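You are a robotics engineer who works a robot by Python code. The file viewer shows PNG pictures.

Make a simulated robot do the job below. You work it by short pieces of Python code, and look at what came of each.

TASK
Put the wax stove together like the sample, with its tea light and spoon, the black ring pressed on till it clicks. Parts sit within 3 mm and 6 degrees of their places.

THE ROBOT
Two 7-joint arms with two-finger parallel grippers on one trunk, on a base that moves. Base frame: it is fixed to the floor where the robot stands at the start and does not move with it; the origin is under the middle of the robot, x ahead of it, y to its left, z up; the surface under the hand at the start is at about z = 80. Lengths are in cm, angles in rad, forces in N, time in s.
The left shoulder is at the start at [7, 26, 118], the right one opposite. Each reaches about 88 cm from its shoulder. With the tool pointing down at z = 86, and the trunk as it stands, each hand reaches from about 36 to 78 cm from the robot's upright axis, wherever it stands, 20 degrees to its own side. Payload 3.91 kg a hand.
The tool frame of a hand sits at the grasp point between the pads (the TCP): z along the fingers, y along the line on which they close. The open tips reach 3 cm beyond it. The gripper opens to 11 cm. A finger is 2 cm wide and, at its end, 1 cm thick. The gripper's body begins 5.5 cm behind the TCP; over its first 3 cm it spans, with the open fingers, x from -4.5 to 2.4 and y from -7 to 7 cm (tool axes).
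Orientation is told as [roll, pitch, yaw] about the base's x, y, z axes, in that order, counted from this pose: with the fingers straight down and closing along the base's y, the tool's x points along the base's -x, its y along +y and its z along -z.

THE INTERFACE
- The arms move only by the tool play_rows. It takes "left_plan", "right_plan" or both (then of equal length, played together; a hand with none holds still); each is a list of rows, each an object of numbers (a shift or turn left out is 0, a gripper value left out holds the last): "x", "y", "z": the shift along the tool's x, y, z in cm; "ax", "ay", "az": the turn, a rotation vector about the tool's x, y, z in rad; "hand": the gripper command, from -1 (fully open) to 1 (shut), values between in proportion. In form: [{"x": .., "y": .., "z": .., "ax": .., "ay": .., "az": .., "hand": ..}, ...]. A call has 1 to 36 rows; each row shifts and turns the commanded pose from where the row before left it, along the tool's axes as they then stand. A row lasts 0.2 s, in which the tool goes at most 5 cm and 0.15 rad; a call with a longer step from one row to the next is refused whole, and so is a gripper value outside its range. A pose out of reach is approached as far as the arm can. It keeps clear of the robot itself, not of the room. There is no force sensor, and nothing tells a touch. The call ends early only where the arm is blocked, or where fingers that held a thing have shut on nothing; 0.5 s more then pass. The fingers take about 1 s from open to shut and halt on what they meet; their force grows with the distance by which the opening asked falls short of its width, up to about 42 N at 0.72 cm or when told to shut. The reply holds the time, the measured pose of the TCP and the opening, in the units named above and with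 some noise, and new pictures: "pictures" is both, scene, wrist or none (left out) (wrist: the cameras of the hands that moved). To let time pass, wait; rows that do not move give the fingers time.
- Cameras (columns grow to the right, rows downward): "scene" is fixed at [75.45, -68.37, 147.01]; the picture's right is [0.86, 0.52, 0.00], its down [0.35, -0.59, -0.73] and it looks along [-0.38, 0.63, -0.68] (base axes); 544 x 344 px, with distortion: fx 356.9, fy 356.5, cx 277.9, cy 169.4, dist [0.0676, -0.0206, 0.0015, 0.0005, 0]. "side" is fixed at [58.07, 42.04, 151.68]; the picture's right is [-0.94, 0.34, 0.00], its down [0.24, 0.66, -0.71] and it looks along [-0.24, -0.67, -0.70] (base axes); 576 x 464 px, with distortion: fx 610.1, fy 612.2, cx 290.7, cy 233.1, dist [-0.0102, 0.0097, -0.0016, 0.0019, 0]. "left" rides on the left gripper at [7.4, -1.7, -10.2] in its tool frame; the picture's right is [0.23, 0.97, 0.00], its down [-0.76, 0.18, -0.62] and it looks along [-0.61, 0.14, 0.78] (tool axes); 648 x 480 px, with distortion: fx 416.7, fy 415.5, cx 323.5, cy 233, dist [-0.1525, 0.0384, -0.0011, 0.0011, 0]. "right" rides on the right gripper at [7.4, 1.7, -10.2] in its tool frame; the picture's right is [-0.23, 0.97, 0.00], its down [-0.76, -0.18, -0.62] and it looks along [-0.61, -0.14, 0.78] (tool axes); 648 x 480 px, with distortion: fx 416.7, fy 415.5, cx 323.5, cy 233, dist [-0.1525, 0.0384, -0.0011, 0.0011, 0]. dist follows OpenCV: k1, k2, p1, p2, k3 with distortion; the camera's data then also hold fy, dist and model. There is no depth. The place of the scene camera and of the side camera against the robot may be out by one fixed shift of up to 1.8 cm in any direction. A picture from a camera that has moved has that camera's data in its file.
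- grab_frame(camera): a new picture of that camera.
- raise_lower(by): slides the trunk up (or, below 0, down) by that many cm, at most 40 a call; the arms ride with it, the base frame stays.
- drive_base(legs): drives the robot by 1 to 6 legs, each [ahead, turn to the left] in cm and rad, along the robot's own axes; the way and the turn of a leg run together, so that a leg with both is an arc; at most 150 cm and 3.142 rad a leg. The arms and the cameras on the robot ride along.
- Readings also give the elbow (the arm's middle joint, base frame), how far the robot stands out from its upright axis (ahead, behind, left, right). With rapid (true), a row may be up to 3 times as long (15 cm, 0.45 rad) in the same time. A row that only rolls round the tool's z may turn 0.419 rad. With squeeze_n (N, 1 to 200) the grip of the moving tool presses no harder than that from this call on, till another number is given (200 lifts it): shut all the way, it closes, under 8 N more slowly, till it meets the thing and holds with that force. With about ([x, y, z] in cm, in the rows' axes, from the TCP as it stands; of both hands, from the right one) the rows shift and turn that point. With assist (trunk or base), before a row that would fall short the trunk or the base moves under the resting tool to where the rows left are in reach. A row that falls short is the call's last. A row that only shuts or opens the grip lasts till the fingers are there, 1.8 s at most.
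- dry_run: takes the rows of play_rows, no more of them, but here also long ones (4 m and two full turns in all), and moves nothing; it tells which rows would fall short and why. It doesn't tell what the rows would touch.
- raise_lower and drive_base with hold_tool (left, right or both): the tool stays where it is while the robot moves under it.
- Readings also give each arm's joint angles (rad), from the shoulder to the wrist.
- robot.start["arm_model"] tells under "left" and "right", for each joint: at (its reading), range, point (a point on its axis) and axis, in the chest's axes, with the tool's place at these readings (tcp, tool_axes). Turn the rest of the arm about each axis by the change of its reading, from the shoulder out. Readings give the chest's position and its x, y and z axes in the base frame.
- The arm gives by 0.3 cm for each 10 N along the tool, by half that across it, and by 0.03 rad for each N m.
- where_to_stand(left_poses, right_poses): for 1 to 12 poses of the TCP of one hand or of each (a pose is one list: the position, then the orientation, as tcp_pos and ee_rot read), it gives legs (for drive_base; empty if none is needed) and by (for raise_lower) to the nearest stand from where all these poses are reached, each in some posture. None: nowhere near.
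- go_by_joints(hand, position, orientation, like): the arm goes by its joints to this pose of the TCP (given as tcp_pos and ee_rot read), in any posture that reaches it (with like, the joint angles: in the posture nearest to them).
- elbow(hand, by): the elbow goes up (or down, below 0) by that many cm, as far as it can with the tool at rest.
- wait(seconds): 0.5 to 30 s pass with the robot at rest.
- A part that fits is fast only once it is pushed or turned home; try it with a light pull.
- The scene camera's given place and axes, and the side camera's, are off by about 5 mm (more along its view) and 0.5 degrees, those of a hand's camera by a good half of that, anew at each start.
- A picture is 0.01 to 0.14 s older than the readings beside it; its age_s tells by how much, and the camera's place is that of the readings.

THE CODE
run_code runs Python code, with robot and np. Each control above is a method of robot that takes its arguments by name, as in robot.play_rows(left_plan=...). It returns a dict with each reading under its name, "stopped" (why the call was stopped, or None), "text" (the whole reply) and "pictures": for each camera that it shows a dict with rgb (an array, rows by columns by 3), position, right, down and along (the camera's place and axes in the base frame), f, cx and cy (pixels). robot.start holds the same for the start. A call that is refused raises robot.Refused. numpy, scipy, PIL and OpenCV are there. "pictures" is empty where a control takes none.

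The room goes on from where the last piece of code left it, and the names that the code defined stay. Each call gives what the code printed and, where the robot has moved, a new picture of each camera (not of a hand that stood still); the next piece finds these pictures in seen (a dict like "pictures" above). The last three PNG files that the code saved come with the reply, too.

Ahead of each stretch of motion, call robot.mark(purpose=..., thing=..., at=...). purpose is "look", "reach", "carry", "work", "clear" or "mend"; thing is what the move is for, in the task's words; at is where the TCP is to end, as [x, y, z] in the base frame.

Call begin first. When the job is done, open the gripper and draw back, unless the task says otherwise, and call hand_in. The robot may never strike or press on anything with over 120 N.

Request:
begin()

```text
The code runs in /workdir/runs/start0.
clock: 0.0
left_tcp_pos: [31.76, -0.05, 106.73]
left_ee_rot: [-0.001, 0.0, 0.002]
left_grip_width: 11.0
left_joint angles: [2.199, -0.005, -1.621, 2.206, -1.126, 0.463, -2.41]
left_elbow: [37.76, 22.73, 140.02]
right_tcp_pos: [47.67, -41.7, 115.43]
right_ee_rot: [0.001, 0.001, 0.0]
right_grip_width: 11.0
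right_joint angles: [-0.436, 2.513, 0.436, 1.789, -1.129, 0.75, 2.389]
right_elbow: [23.02, -47.13, 145.06]
trunk travel left (down, up): [-69.0, 25.0]
robot x, y, heading: [-0.01, -0.18, 0.003]
stands out: [53.0, 28.4, 32.3, 55.4]
chest position: [0.01, -0.1, 118.05]
chest axes: [[1.0, 0.0, -0.0001], [0.0, 1.0, 0.0002], [0.0001, -0.0002, 1.0]]
at 0 s; pictures: scene, right, left, side
```

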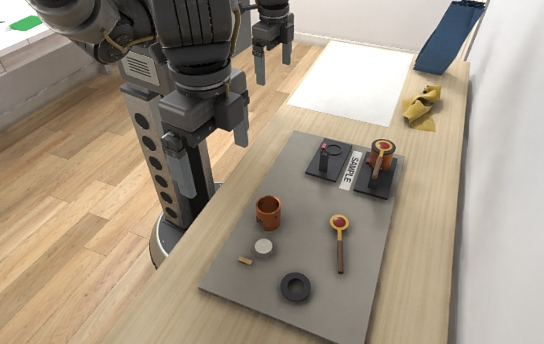

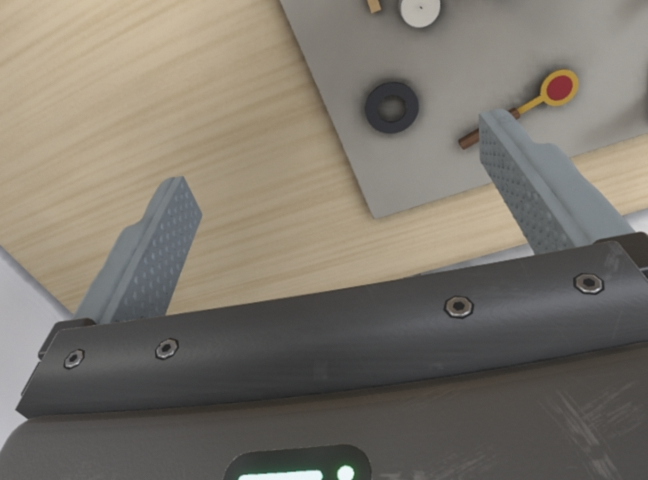

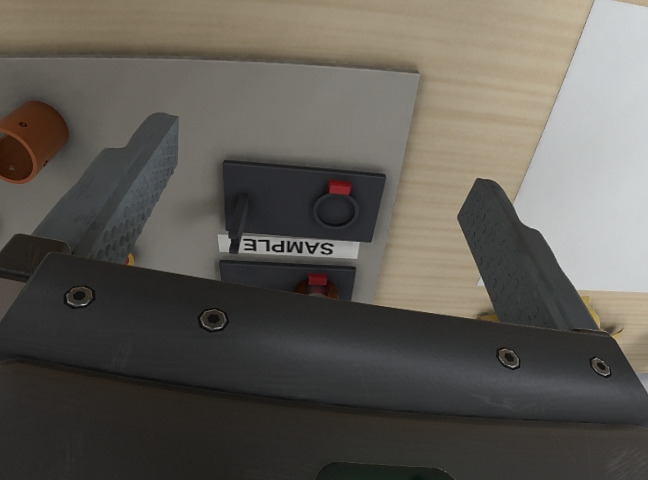

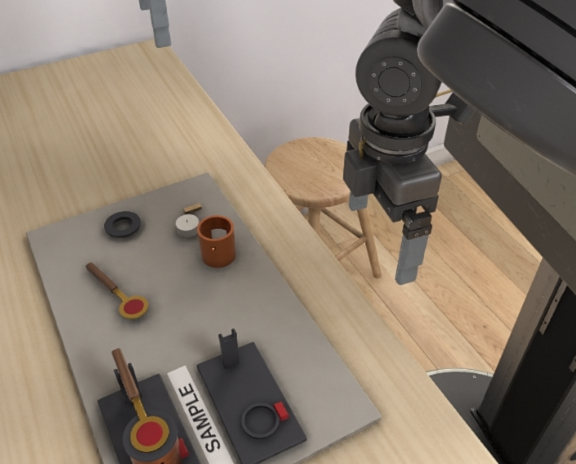

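```python
from PIL import Image
import cv2
print(robot.start.keys())
P=robot.start['pictures']
for k,v in P.items():
    print(k,{a:b for a,b in v.items() if a!='rgb'}, v['rgb'].shape)
def crop(pic,box,s,name):
    im=Image.fromarray(pic['rgb'] if isinstance(pic,dict) else pic).crop(box)
    im=im.resize((im.width*s,im.height*s),Image.BICUBIC); im.save(name)
crop(P['scene'],(290,120,420,210),8,'a.png')
crop(P['scene'],(220,180,370,320),7,'b.png')
crop(P['side'],(80,310,320,464),5,'c.png')
print(robot.start['arm_model'])
```

```text
dict_keys(['stopped', 'text', 'clock', 'left_tcp_pos', 'left_ee_rot', 'left_grip_width', 'left_joint angles', 'left_elbow', 'right_tcp_pos', 'right_ee_rot', 'right_grip_width', 'right_joint angles', 'right_elbow', 'trunk travel left (down, up)', 'robot x, y, heading', 'stands out', 'chest position', 'chest axes', 'pictures', 'arm_model'])
scene {'position': array([ 75.45, -68.37, 147.01]), 'right': array([0.8565, 0.5162, 0.    ]), 'down': array([ 0.3527, -0.5852, -0.7302]), 'along': array([-0.3769,  0.6254, -0.6833]), 'f': 356.9, 'cx': 277.9, 'cy': 169.4, 'fy': 356.5, 'dist': array([ 0.0676, -0.0206,  0.0015,  0.0005,  0.    ]), 'model': 'radial', 'age_s': 0.064} (344, 544, 3)
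right {'position': array([ 40.34, -39.94, 125.75]), 'right': array([2.271e-01, 9.738e-01, 1.000e-04]), 'down': array([ 0.7627, -0.178 ,  0.6217]), 'along': array([ 0.6055, -0.1411, -0.7832]), 'f': 416.7, 'cx': 323.5, 'cy': 233.0, 'fy': 415.5, 'dist': array([-0.1525,  0.0384, -0.0011,  0.0011,  0.    ]), 'model': 'radial', 'age_s': 0.021} (480, 648, 3)
left {'position': array([ 24.37,  -1.74, 116.91]), 'right': array([-0.2293,  0.9734,  0.0014]), 'down': array([0.7614, 0.1785, 0.6232]), 'along': array([ 0.6064,  0.144 , -0.7821]), 'f': 416.7, 'cx': 323.5, 'cy': 233.0, 'fy': 415.5, 'dist': array([-0.1525,  0.0384, -0.0011,  0.0011,  0.    ]), 'model': 'radial', 'age_s': 0.017} (480, 648, 3)
side {'position': array([ 58.07,  42.04, 151.68]), 'right': array([-0.9418,  0.3361,  0.    ]), 'down': array([ 0.2359,  0.661 , -0.7123]), 'along': array([-0.2394, -0.6709, -0.7018]), 'f': 610.1, 'cx': 290.7, 'cy': 233.1, 'fy': 612.2, 'dist': array([-0.0102,  0.0097, -0.0016,  0.0019,  0.    ]), 'model': 'radial', 'age_s': 0.098} (464, 576, 3)
{'left': {'at': [2.19964, -0.00593, -1.62193, 2.2054, -1.12609, 0.46321, -2.40995], 'range': [[-1.15192, 2.96706], [-0.40143, 2.56563], [-2.56563, 2.56563], [0.03491, 2.51327], [-1.46608, 1.46608], [-2.00713, 2.00713], [-3.00197, 3.00197]], 'point': [[6.98, 18.8, 0.0], [6.98, 26.04, 0.0], [16.16, 25.97, 6.68], [37.66, 22.72, 22.13], [29.07, 2.29, 14.59], [31.65, -0.03, 7.65], [31.66, -0.03, 2.15]], 'axis': [[0.0, -1.0, 0.0002], [-0.5884, 0.0001, 0.8086], [-0.8086, 0.0058, -0.5884], [0.5878, 0.051, -0.8074], [-0.6662, 0.5968, -0.4473], [0.6672, 0.7448, 0.0001], [-0.0005, 0.0003, 1.0]], 'slides': [False, False, False, False, False, False, False], 'tcp': [31.66, -0.03, -11.35], 'tool_axes': [[-1.0, -0.0011, -0.0005], [-0.0011, 1.0, -0.0003], [0.0005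, -0.0003, -1.0]]}, 'right': {'at': [-0.43668, 2.5131, 0.43581, 1.78809, -1.12905, 0.74979, 2.38848], 'range': [[-1.15192, 2.96706], [-0.40143, 2.56563], [-2.56563, 2.56563], [0.03491, 2.51327], [-1.46608, 1.46608], [-2.00713, 2.00713], [-3.00197, 3.00197]], 'point': [[6.98, -18.76, 0.01], [6.98, -25.99, 0.01], [10.86, -32.67, 8.34], [22.79, -47.18, 27.26], [43.73, -38.05, 22.12], [47.59, -41.67, 16.45], [47.59, -41.67, 10.95]], 'axis': [[0.0, -1.0, 0.0002], [-0.9063, 0.0001, 0.4227], [0.3419, -0.5879, 0.7331], [-0.1572, 0.7334, 0.6614], [0.5336, -0.5004, 0.6818], [0.684, 0.7295, 0.0001], [0.0004, -0.0002, -1.0]], 'slides': [False, False, False, False, False, False, False], 'tcp': [47.6, -41.67, -2.55], 'tool_axes': [[-1.0, 0.0001, -0.0004], [0.0001, 1.0, -0.0002], [0.0004, -0.0002, -1.0]]}}
at 0 s; pictures: a.png, b.png, c.png
```

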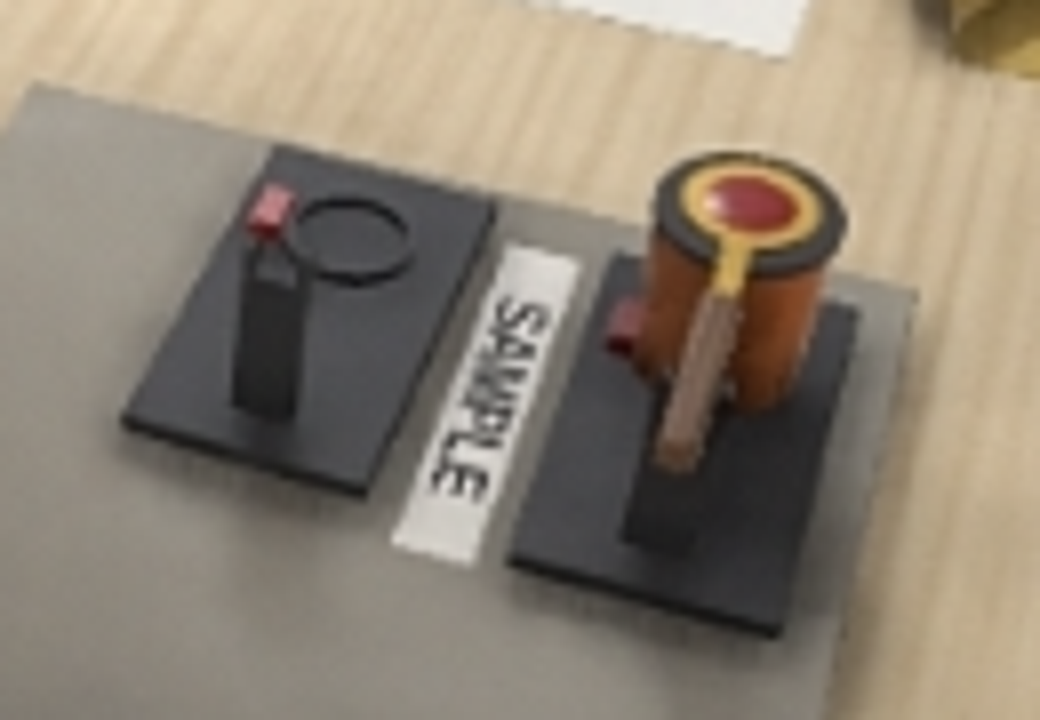

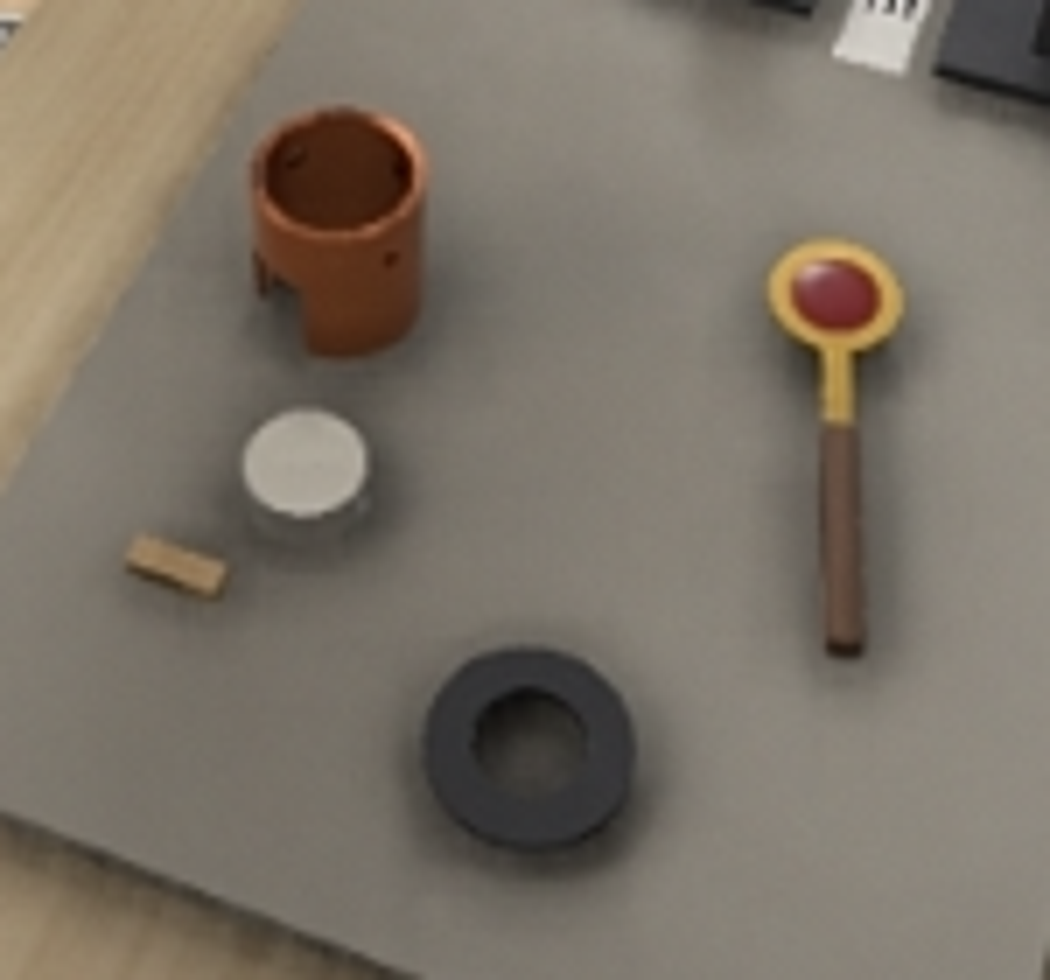

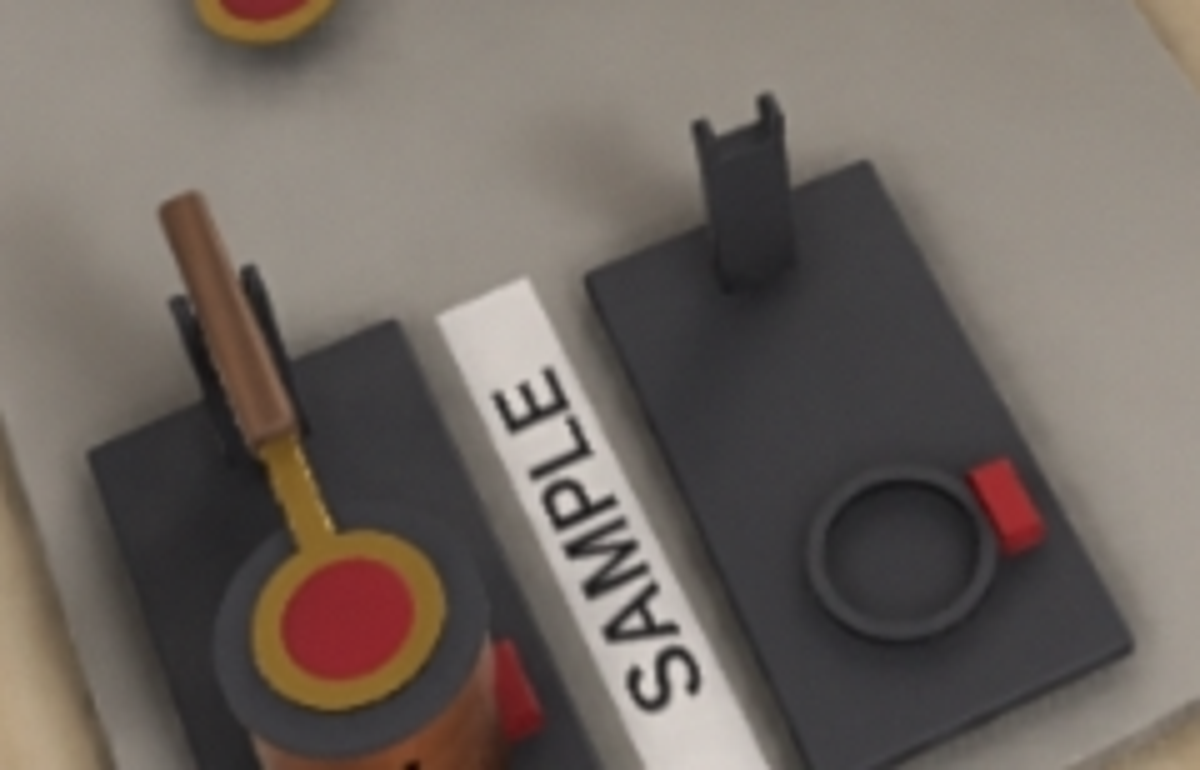

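```python
crop(P['side'],(70,185,260,335),6,'a.png')
crop(P['left'],(200,140,400,320),6,'b.png')
crop(P['right'],(340,0,600,170),5,'c.png')
```

```text
at 0 s; pictures: a.png, b.png, c.png
```

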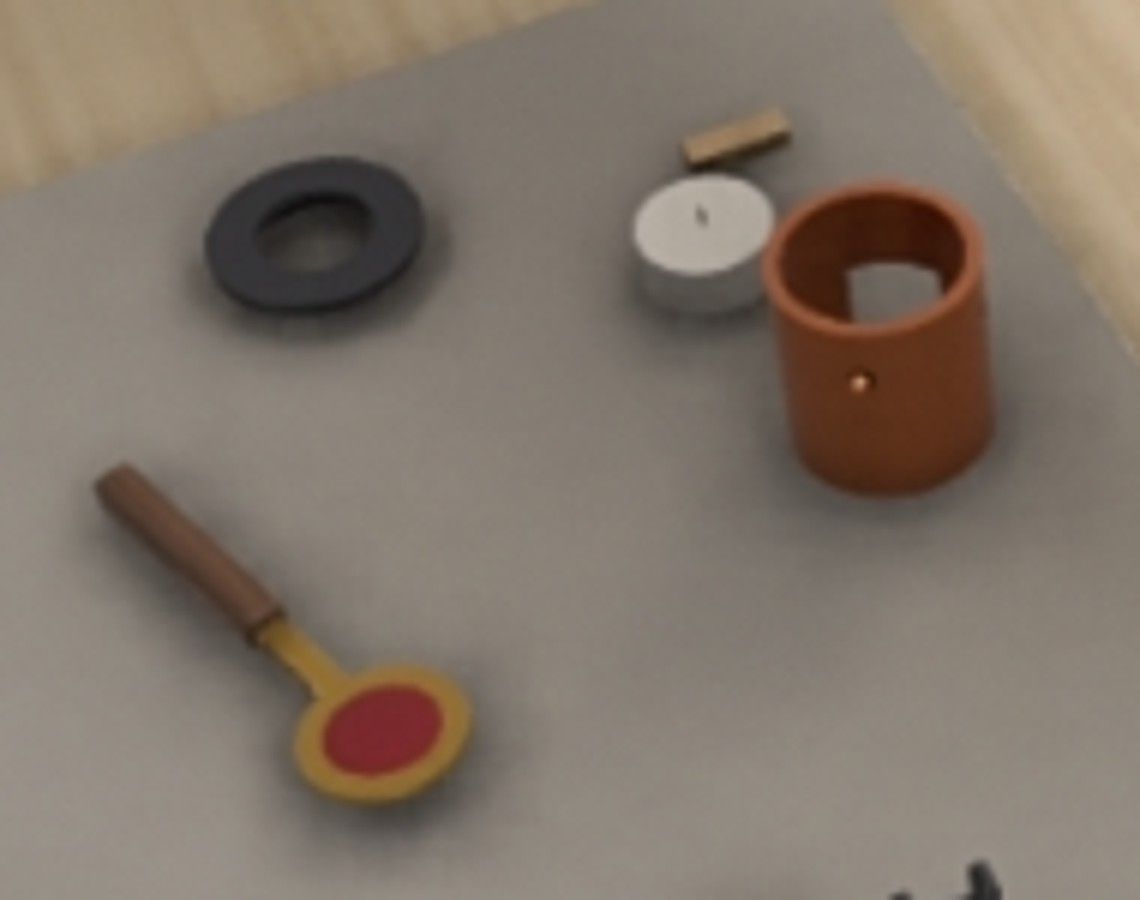

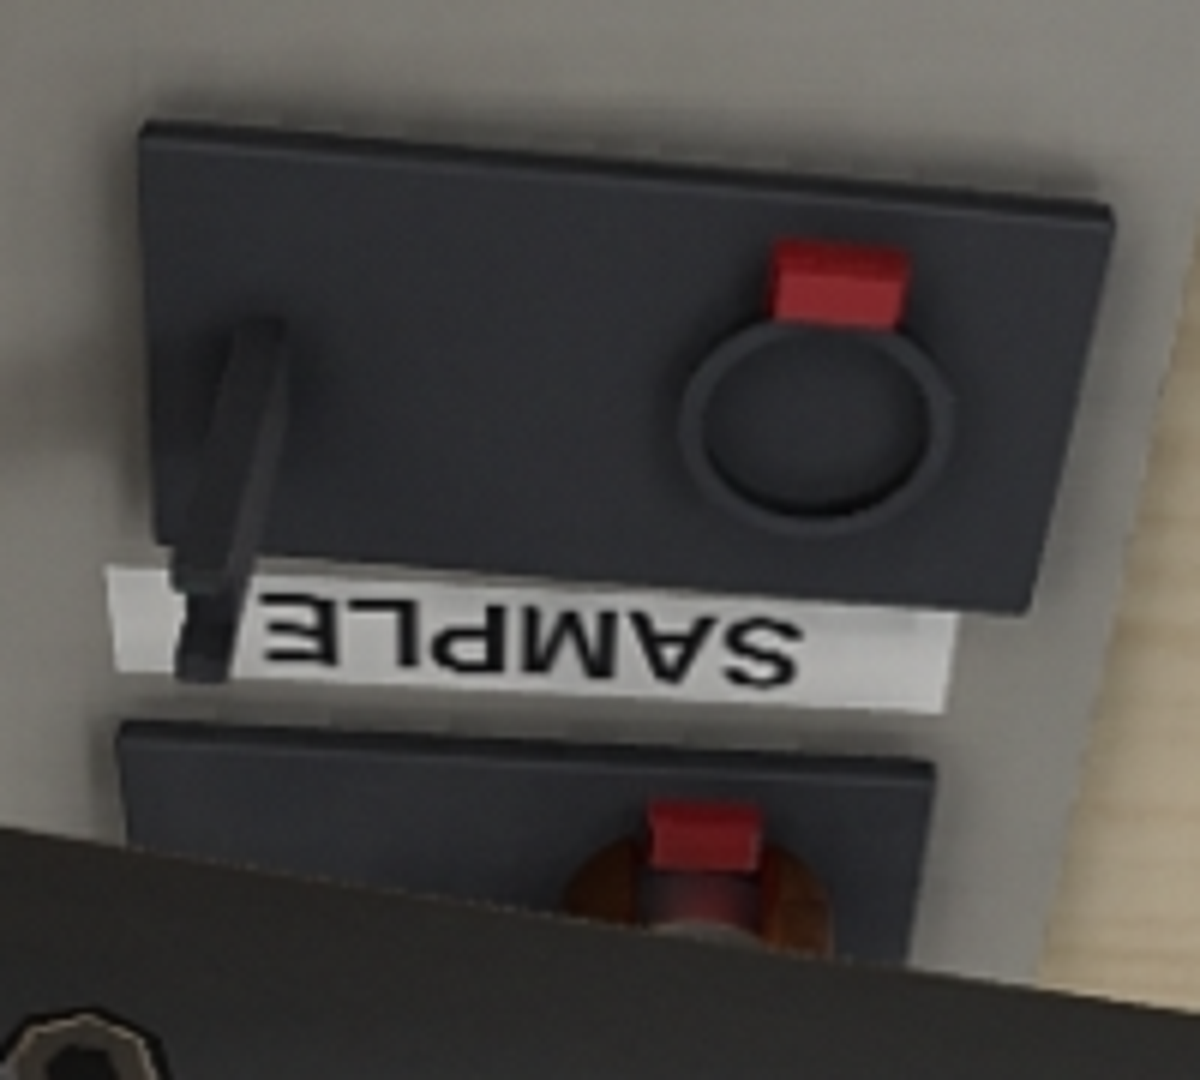

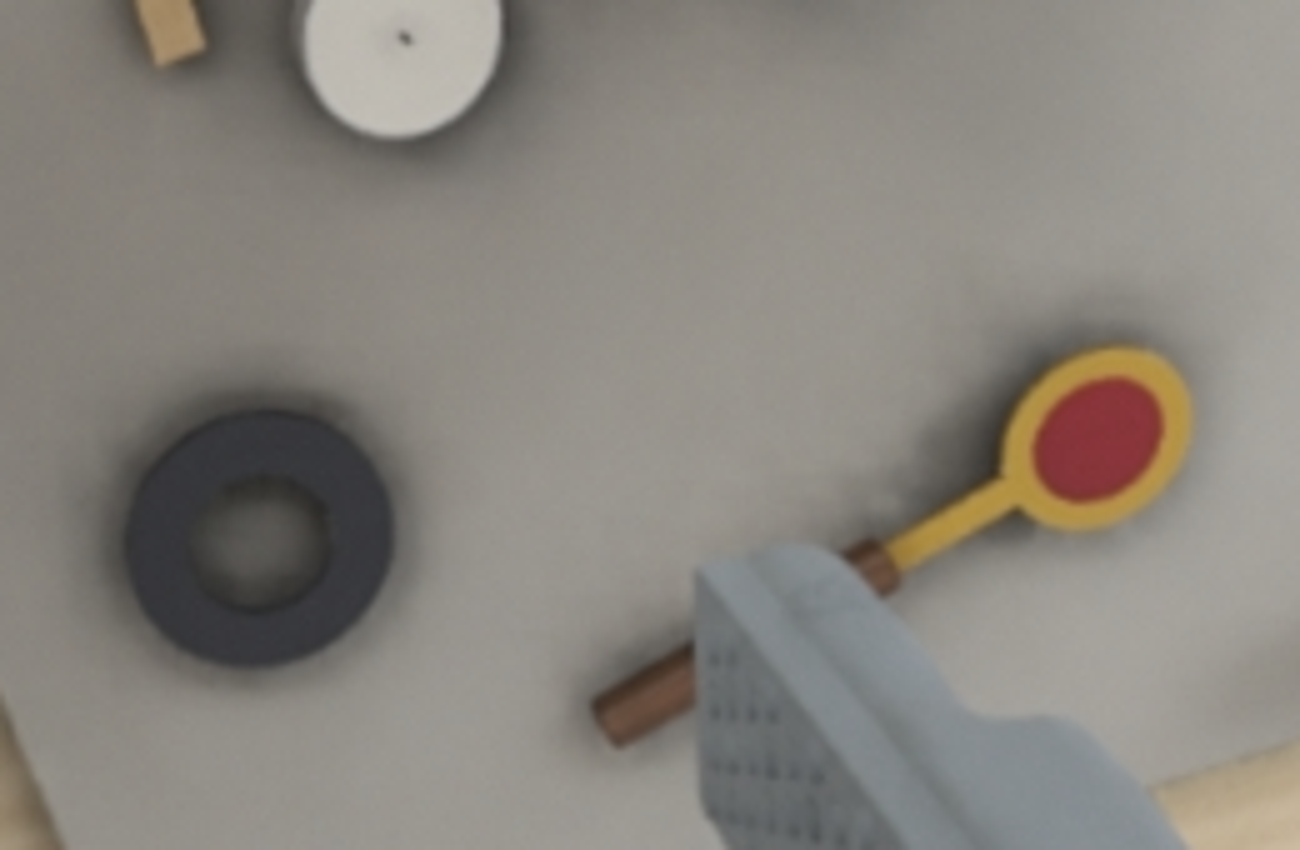

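```python
from scipy.spatial.transform import Rotation as Rot
from scipy.optimize import least_squares
def avg(cam,n=8):
    fr=[robot.grab_frame(camera=cam) for i in range(n)]
    ps=[f['pictures'][cam] for f in fr]
    p=dict(ps[-1]); 
    p['rgbf']=np.mean([q['rgb'].astype(float) for q in ps],0)
    p['rgb']=np.clip(p['rgbf']+.5,0,255).astype(np.uint8)
    for k in ['position','right','down','along']:
        p[k+'_sd']=np.std([q[k] for q in ps],0)
        p[k]=np.mean([q[k] for q in ps],0)
    p['reply']=fr
    return p
def KD(p): return np.array([[p['f'],0,p['cx']],[0,p['fy'],p['cy']],[0,0,1.]]),np.array(p['dist'],float)
def RM(p):
    R=np.array([p['right'],p['down'],p['along']]); u,s,vt=np.linalg.svd(R); return u@vt
def proj(p,X):
    X=np.atleast_2d(np.array(X,float)); K,D=KD(p)
    Xc=(X-p['position'])@RM(p).T
    return cv2.projectPoints(Xc,np.zeros(3),np.zeros(3),K,D)[0].reshape(-1,2)
def ray(p,uv):
    K,D=KD(p)
    n=cv2.undistortPointsIter(np.array(uv,float).reshape(-1,1,2),K,D,None,None,(3,100,1e-9)).reshape(-1,2)
    d=np.c_[n,np.ones(len(n))]@RM(p); return d/np.linalg.norm(d,axis=1,keepdims=True)
def onz(p,uv,z):
    d=ray(p,uv); t=(z-p['position'][2])/d[:,2]; return p['position']+d*t[:,None]
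def tri(obs):
    A=np.zeros((3,3));b=np.zeros(3)
    for p,uv in obs:
        d=ray(p,uv)[0];M=np.eye(3)-np.outer(d,d);A+=M;b+=M@p['position']
    X=np.linalg.solve(A,b)
    return X,[np.round(proj(p,X)[0]-uv,1) for p,uv in obs]
def un(box,s,uv): return (np.array(uv,float)+.5)/s-.5+np.array(box[:2])
np.set_printoptions(precision=3,suppress=True,linewidth=150)
A0={c:avg(c,10) for c in ['scene','side','left','right']}
print(A0['left']['reply'][-1]['text'])
for c in A0: print(c,A0[c]['position'],A0[c]['position_sd'],A0[c]['along'],A0[c]['along_sd'])
sa=lambda uv:un((290,120),8,uv); sb=lambda uv:un((220,180),7,uv); dc=lambda uv:un((80,310),5,uv); da=lambda uv:un((70,185),6,uv); lb=lambda uv:un((200,140),6,uv); rc=lambda uv:un((340,0),5,uv)
S,D_,L,R_=A0['scene'],A0['side'],A0['left'],A0['right']
print('plate c1',tri([(S,sa((122,415))),(D_,dc((866,160))),(L,lb((140,137)))]))
print('plate c2',tri([(S,sa((366,485))),(D_,dc((585,275))),(L,lb((155,545)))]))
print('plate c3',tri([(S,sa((497,202))),(L,lb((1028,613)))]))
print('plate c4',tri([(S,sa((277,145))),(D_,dc((1133,643))),(L,lb((1115,222)))]))
print('seat',tri([(S,sa((352,237))),(D_,dc((903,550))),(L,lb((817,428)))]))
print('tea',tri([(S,sb((305,462))),(D_,da((704,224))),(R_,rc((402,38)))]))
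print('ring',tri([(S,sb((530,745))),(D_,da((314,232))),(R_,rc((260,540)))]))
print('spoon',tri([(S,sb((836,294))),(D_,da((383,729))),(R_,rc((1098,440)))]))
print('spoon end',tri([(S,sb((844,645))),(D_,da((110,474))),(R_,rc((604,725)))]))
print('sleeve',tri([(S,sb((339,173))),(D_,da((873,257)))]))
print('sample spoon',tri([(S,sa((751,202))),(D_,dc((349,619)))]))
print('sample spoon end',tri([(S,sa((676,452))),(D_,dc((178,200)))]))
```

```text
taken
scene [ 75.45 -68.37 147.01] [0. 0. 0.] [-0.377  0.625 -0.683] [0. 0. 0.]
side [ 58.07  42.04 151.68] [0. 0. 0.] [-0.239 -0.671 -0.702] [0. 0. 0.]
left [ 24.37  -1.74 116.91] [0. 0. 0.] [ 0.606  0.144 -0.782] [0. 0. 0.]
right [ 40.34 -39.94 125.75] [0. 0. 0.] [ 0.606 -0.141 -0.783] [0. 0. 0.]
plate c1 (array([45.997, -6.372, 81.842]), [array([-1.3,  1.4]), array([ 2.6, -0.6]), array([2.4, 6.6])])
plate c2 (array([54.284, -5.329, 81.902]), [array([-1.3,  1.6]), array([ 2.1, -0.6]), array([2.6, 5.5])])
plate c3 (array([52.14 , 10.524, 81.747]), [array([-1.4,  1.2]), array([2.4, 4. ])])
plate c4 (array([44.063,  9.395, 81.717]), [array([-1.2,  1.5]), array([ 2.8, -0.2]), array([1.4, 6.6])])
seat (array([48.79 ,  5.48 , 82.259]), [array([-1.3,  1.2]), array([2. , 0.4]), array([1.1, 5.5])])
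tea (array([ 49.404, -32.059,  82.643]), [array([-1.9,  1.3]), array([ 2. , -0.1]), array([4.6, 5.3])])
ring (array([ 59.542, -36.196,  81.734]), [array([-2.2,  1.5]), array([2.3, 0.5]), array([3.9, 5.3])])
spoon (array([ 60.596, -17.525,  82.356]), [array([-1.7,  1.5]), array([2.4, 0.6]), array([3.4, 5.3])])
spoon end (array([ 65.87 , -28.777,  81.739]), [array([-1.9,  1.7]), array([2.8, 0.7]), array([3.6, 5.3])])
sleeve (array([ 46.494, -24.538,  87.287]), [array([0.1, 0. ]), array([ 0.1, -0.1])])
sample spoon (array([61.837,  6.439, 89.065]), [array([0.3, 0.1]), array([ 0.5, -0.3])])
sample spoon end (array([63.808, -5.848, 89.157]), [array([0.2, 0.1]), array([ 0.4, -0.2])])
at 0 s; pictures: none, as the robot has not moved
```

```python
def cropg(pic,box,s,name,g=1.0,gain=1.0):
    a=pic['rgbf'] if 'rgbf' in pic else pic['rgb'].astype(float)
    a=a[box[1]:box[3],box[0]:box[2]]
    a=cv2.resize(a,None,fx=s,fy=s,interpolation=cv2.INTER_CUBIC)
    a=255*np.clip(gain*np.clip(a,0,255)/255,0,1)**g
    a=a.astype(np.uint8)
    if name: Image.fromarray(a).save(name)
    return a
cropg(L,(0,80,160,280),5,'a.png',0.7)
cropg(S,(290,120,420,210),9,'b.png',0.7,1.5)
cropg(D_,(180,320,320,464),7,'c.png',0.8,1.7)
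```

```text
at 0 s; pictures: a.png, b.png, c.png
```

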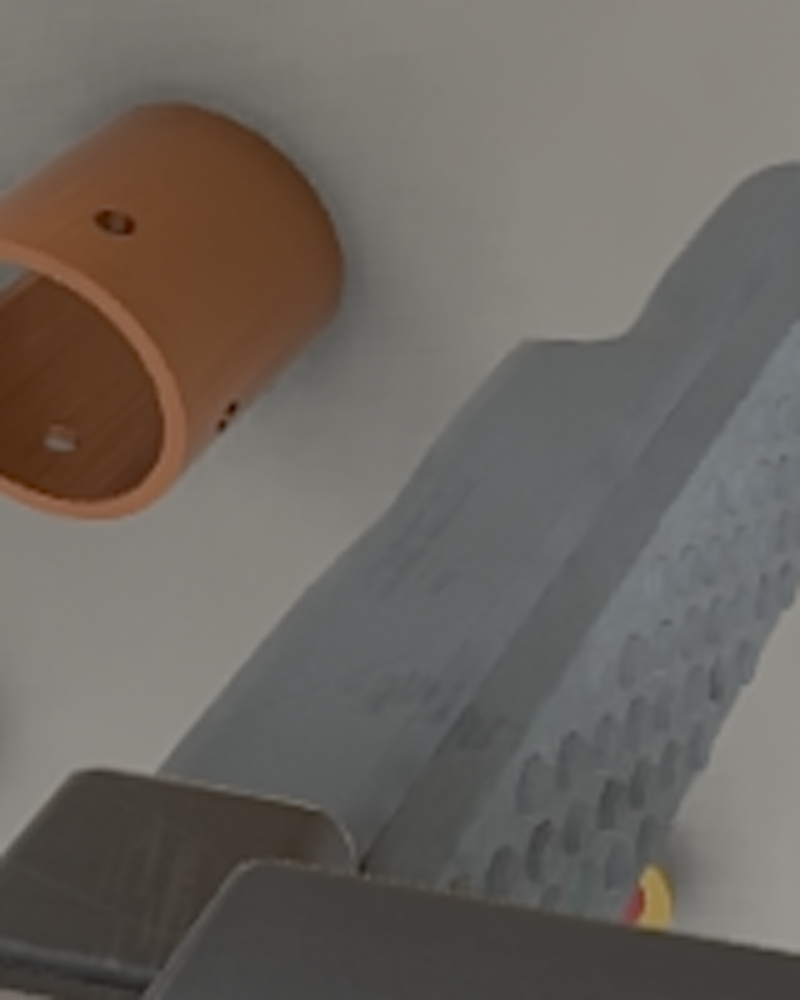

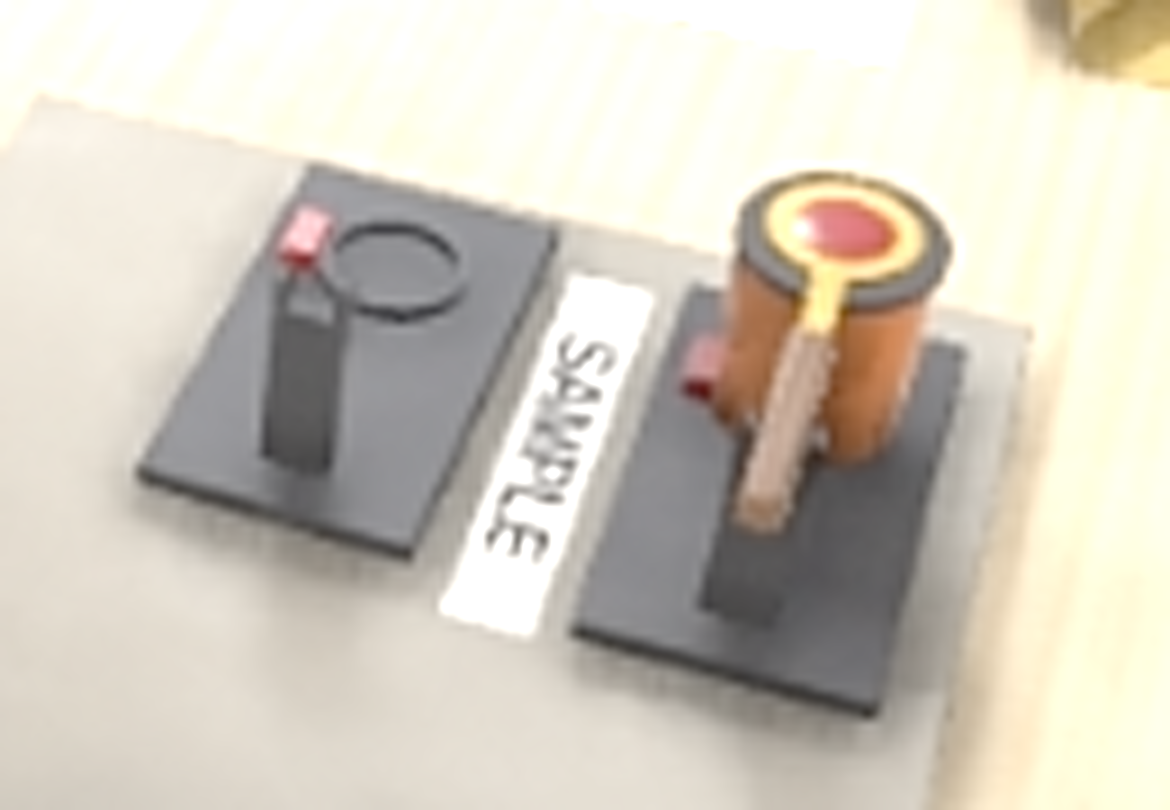

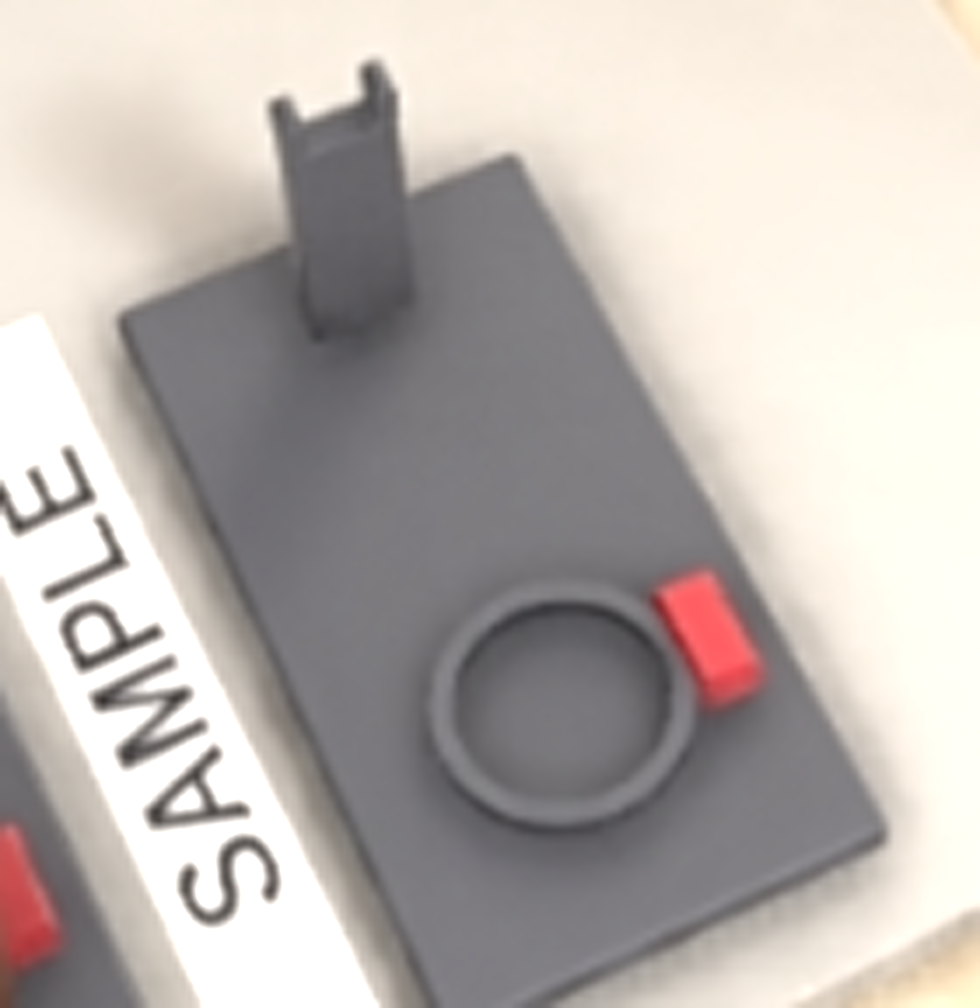

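```python
def sheet(items,name,h=12,s=12,cols=4,g=0.8,gain=1.0):
    tiles=[]
    for p,(u,v) in items:
        a=p['rgbf'] if 'rgbf' in p else p['rgb'].astype(float)
        M=np.array([[1/s,0,u-h],[0,1/s,v-h]],float)
        t=cv2.warpAffine(a,M,(2*h*s,2*h*s),flags=cv2.INTER_CUBIC|cv2.WARP_INVERSE_MAP)
        t=(255*np.clip(gain*t/255,0,1)**g).astype(np.uint8).copy()
        c=h*s
        cv2.circle(t,(c,c),2,(0,255,0),-1)
        cv2.rectangle(t,(0,0),(2*c-1,2*c-1),(255,255,255),1)
        cv2.putText(t,f"{len(tiles)}:{u:.1f},{v:.1f}",(4,14),0,0.45,(0,0,255),1)
        tiles.append(t)
    while len(tiles)%cols: tiles.append(np.zeros_like(tiles[0]))
    Image.fromarray(np.vstack([np.hstack(tiles[i:i+cols]) for i in range(0,len(tiles),cols)])).save(name)
sheet([(S,(294,130.3)),(S,(404.3,156)),(S,(199,287)),(D_,(207,173)),(D_,(28,232)),(D_,(380,418)),(L,(419,72)),(R_,(374,218))],'a.png')
def Rtool(rpy): return Rot.from_euler('xyz',rpy).as_matrix()@np.diag([-1.,1,-1])
def overlay(p,polys,box,s,name,g=0.8,gain=1.0):
    a=cropg(p,box,s,None,g,gain).copy()
    for i,X in enumerate(polys):
        uv=(proj(p,X)-np.array(box[:2])+.5)*s-.5
        uv=np.clip(uv,-1e4,1e4)
        if len(uv)==1: cv2.circle(a,tuple(np.round(uv[0]).astype(int)),2,(0,255,0),-1)
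        else: cv2.polylines(a,[np.round(uv*16).astype(np.int32)],False,(0,255,0),1,cv2.LINE_AA,4)
    if name: Image.fromarray(a).save(name)
    return a
def fingerpolys(pos,rpy,w):
    R=Rtool(rpy);out=[]
    for sg in(-1,1):
        q=np.array([[-1,sg*w/2,-4],[-1,sg*w/2,3],[1,sg*w/2,3],[1,sg*w/2,-4]])
        out.append(pos+q@R.T)
    return out
st=robot.start
fl=fingerpolys(np.array(st['left_tcp_pos']),st['left_ee_rot'],11);fr=fingerpolys(np.array(st['right_tcp_pos']),st['right_ee_rot'],11)
a=overlay(S,fl+fr,(150,20,310,210),5,None);b=overlay(D_,fl+fr,(330,110,450,300),5,None)
Image.fromarray(np.hstack([a,b])).save('b.png')
a=overlay(L,fl,(0,80,648,340),2,None);b=overlay(R_,fr,(0,80,648,340),2,None)
Image.fromarray(np.vstack([a,b])).save('c.png')
```

```text
at 0 s; pictures: a.png, b.png, c.png
```

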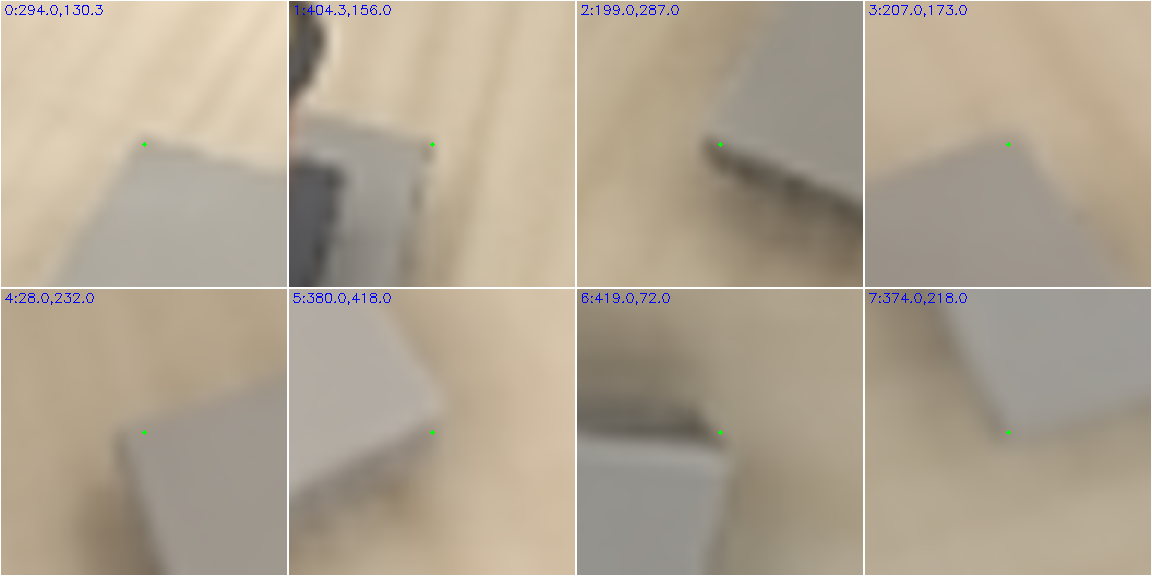

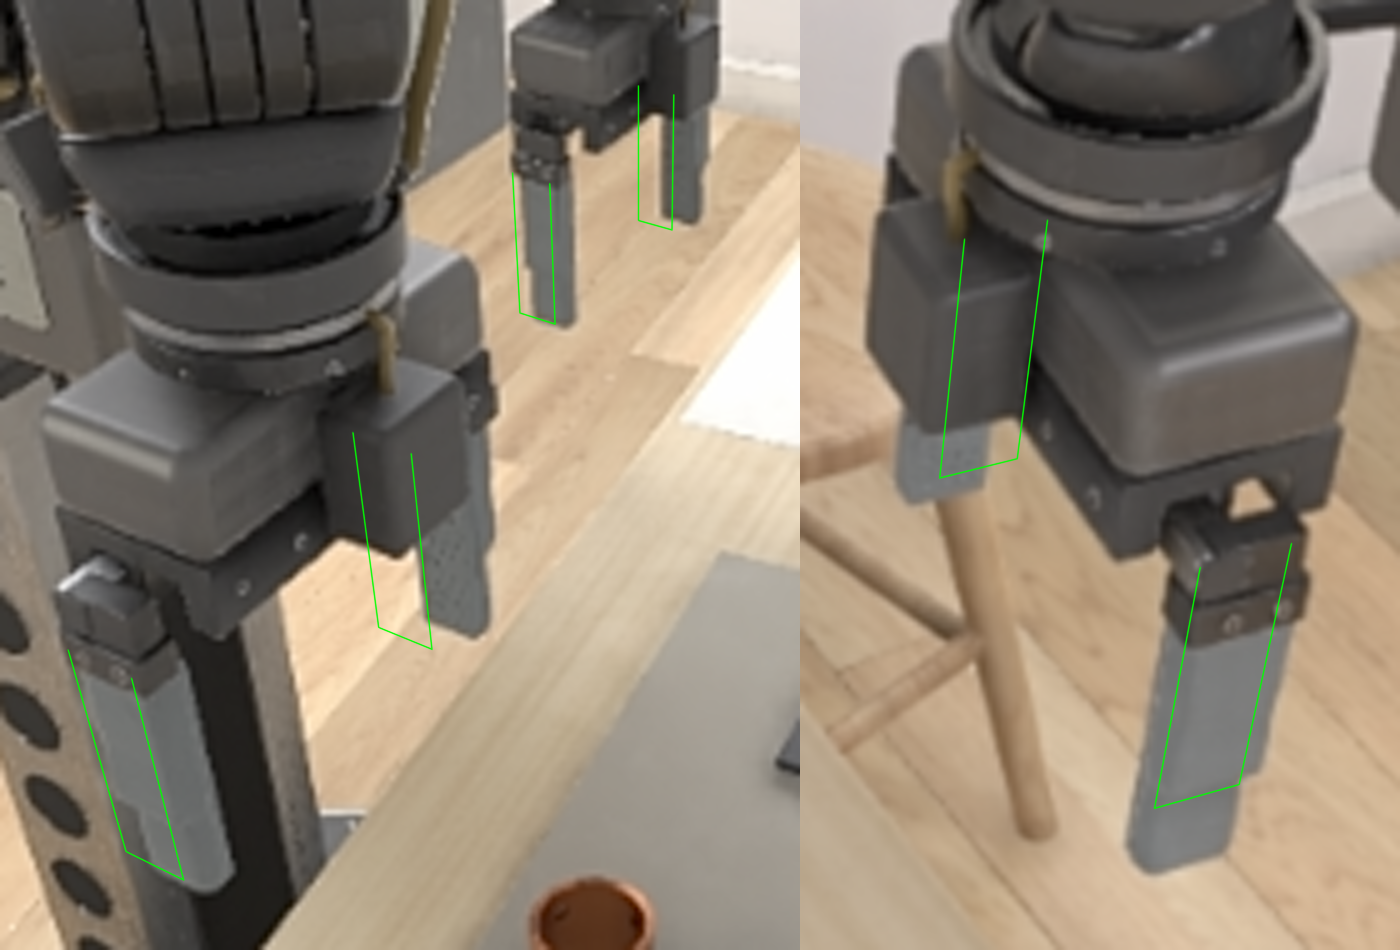

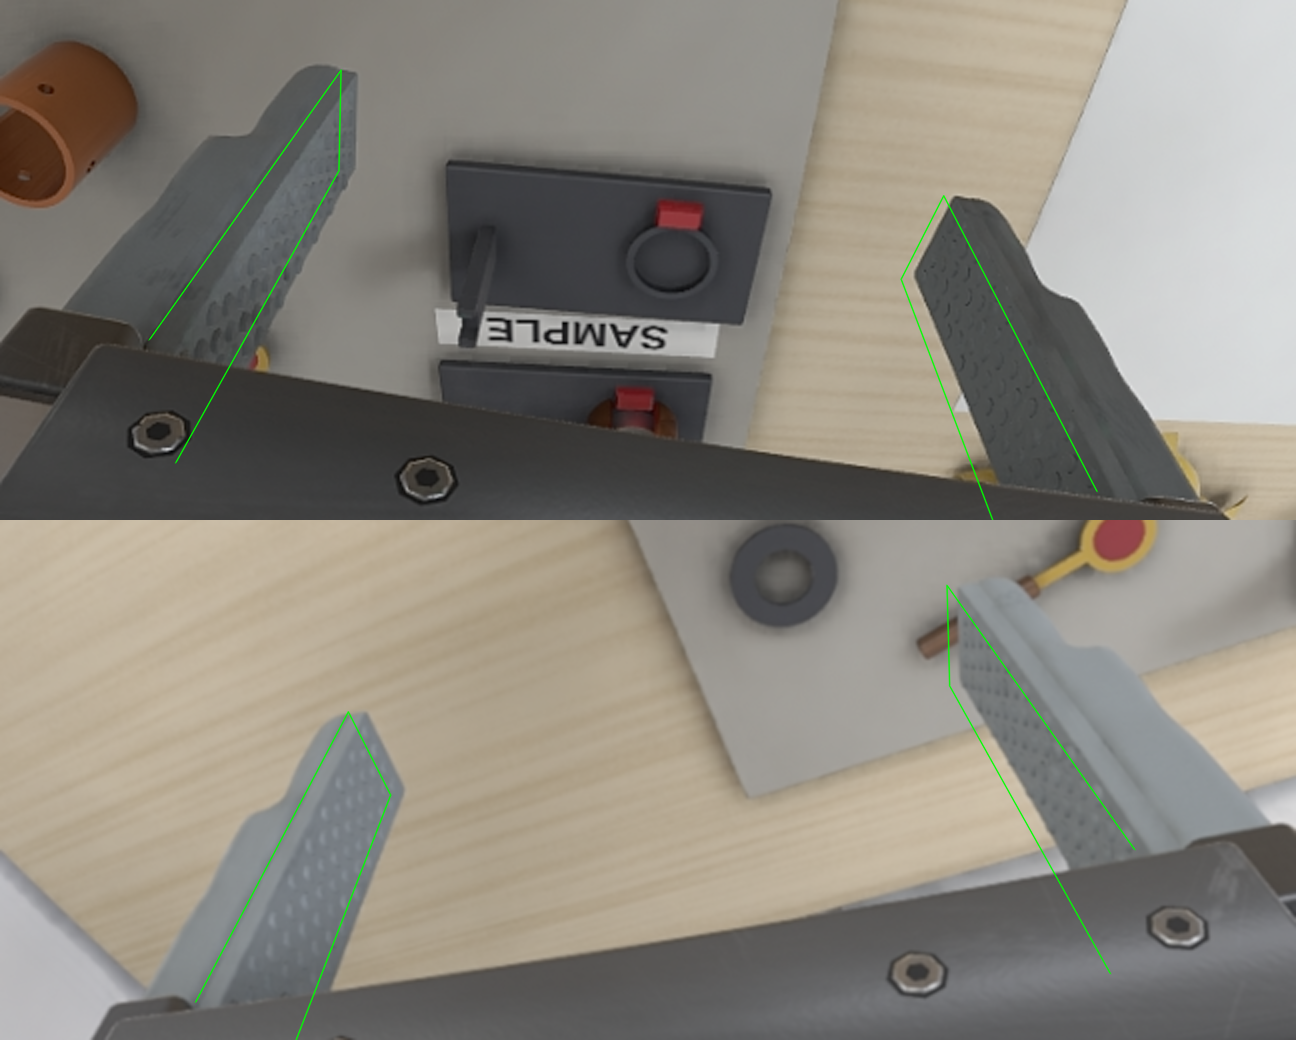

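```python
print({k:v for k,v in A0['left']['reply'][0].items() if k!='pictures'})
sheet([(L,(178,116.5)),(L,(177.5,163.5)),(L,(477,178.5)),(L,(457,217)),(L,(79,296)),(L,(213,319.5)),(L,(508,357.5)),(L,(601,367)),
(R_,(183,176.5)),(R_,(202,215)),(R_,(479,113.5)),(R_,(480,161)),(R_,(73.5,358)),(R_,(166,348.5)),(R_,(458,306.5)),(R_,(588.5,283))],'a.png',h=18,s=8)
```

```text
{'stopped': None, 'text': 'taken', 'taken': ''}
at 0 s; pictures: a.png
```

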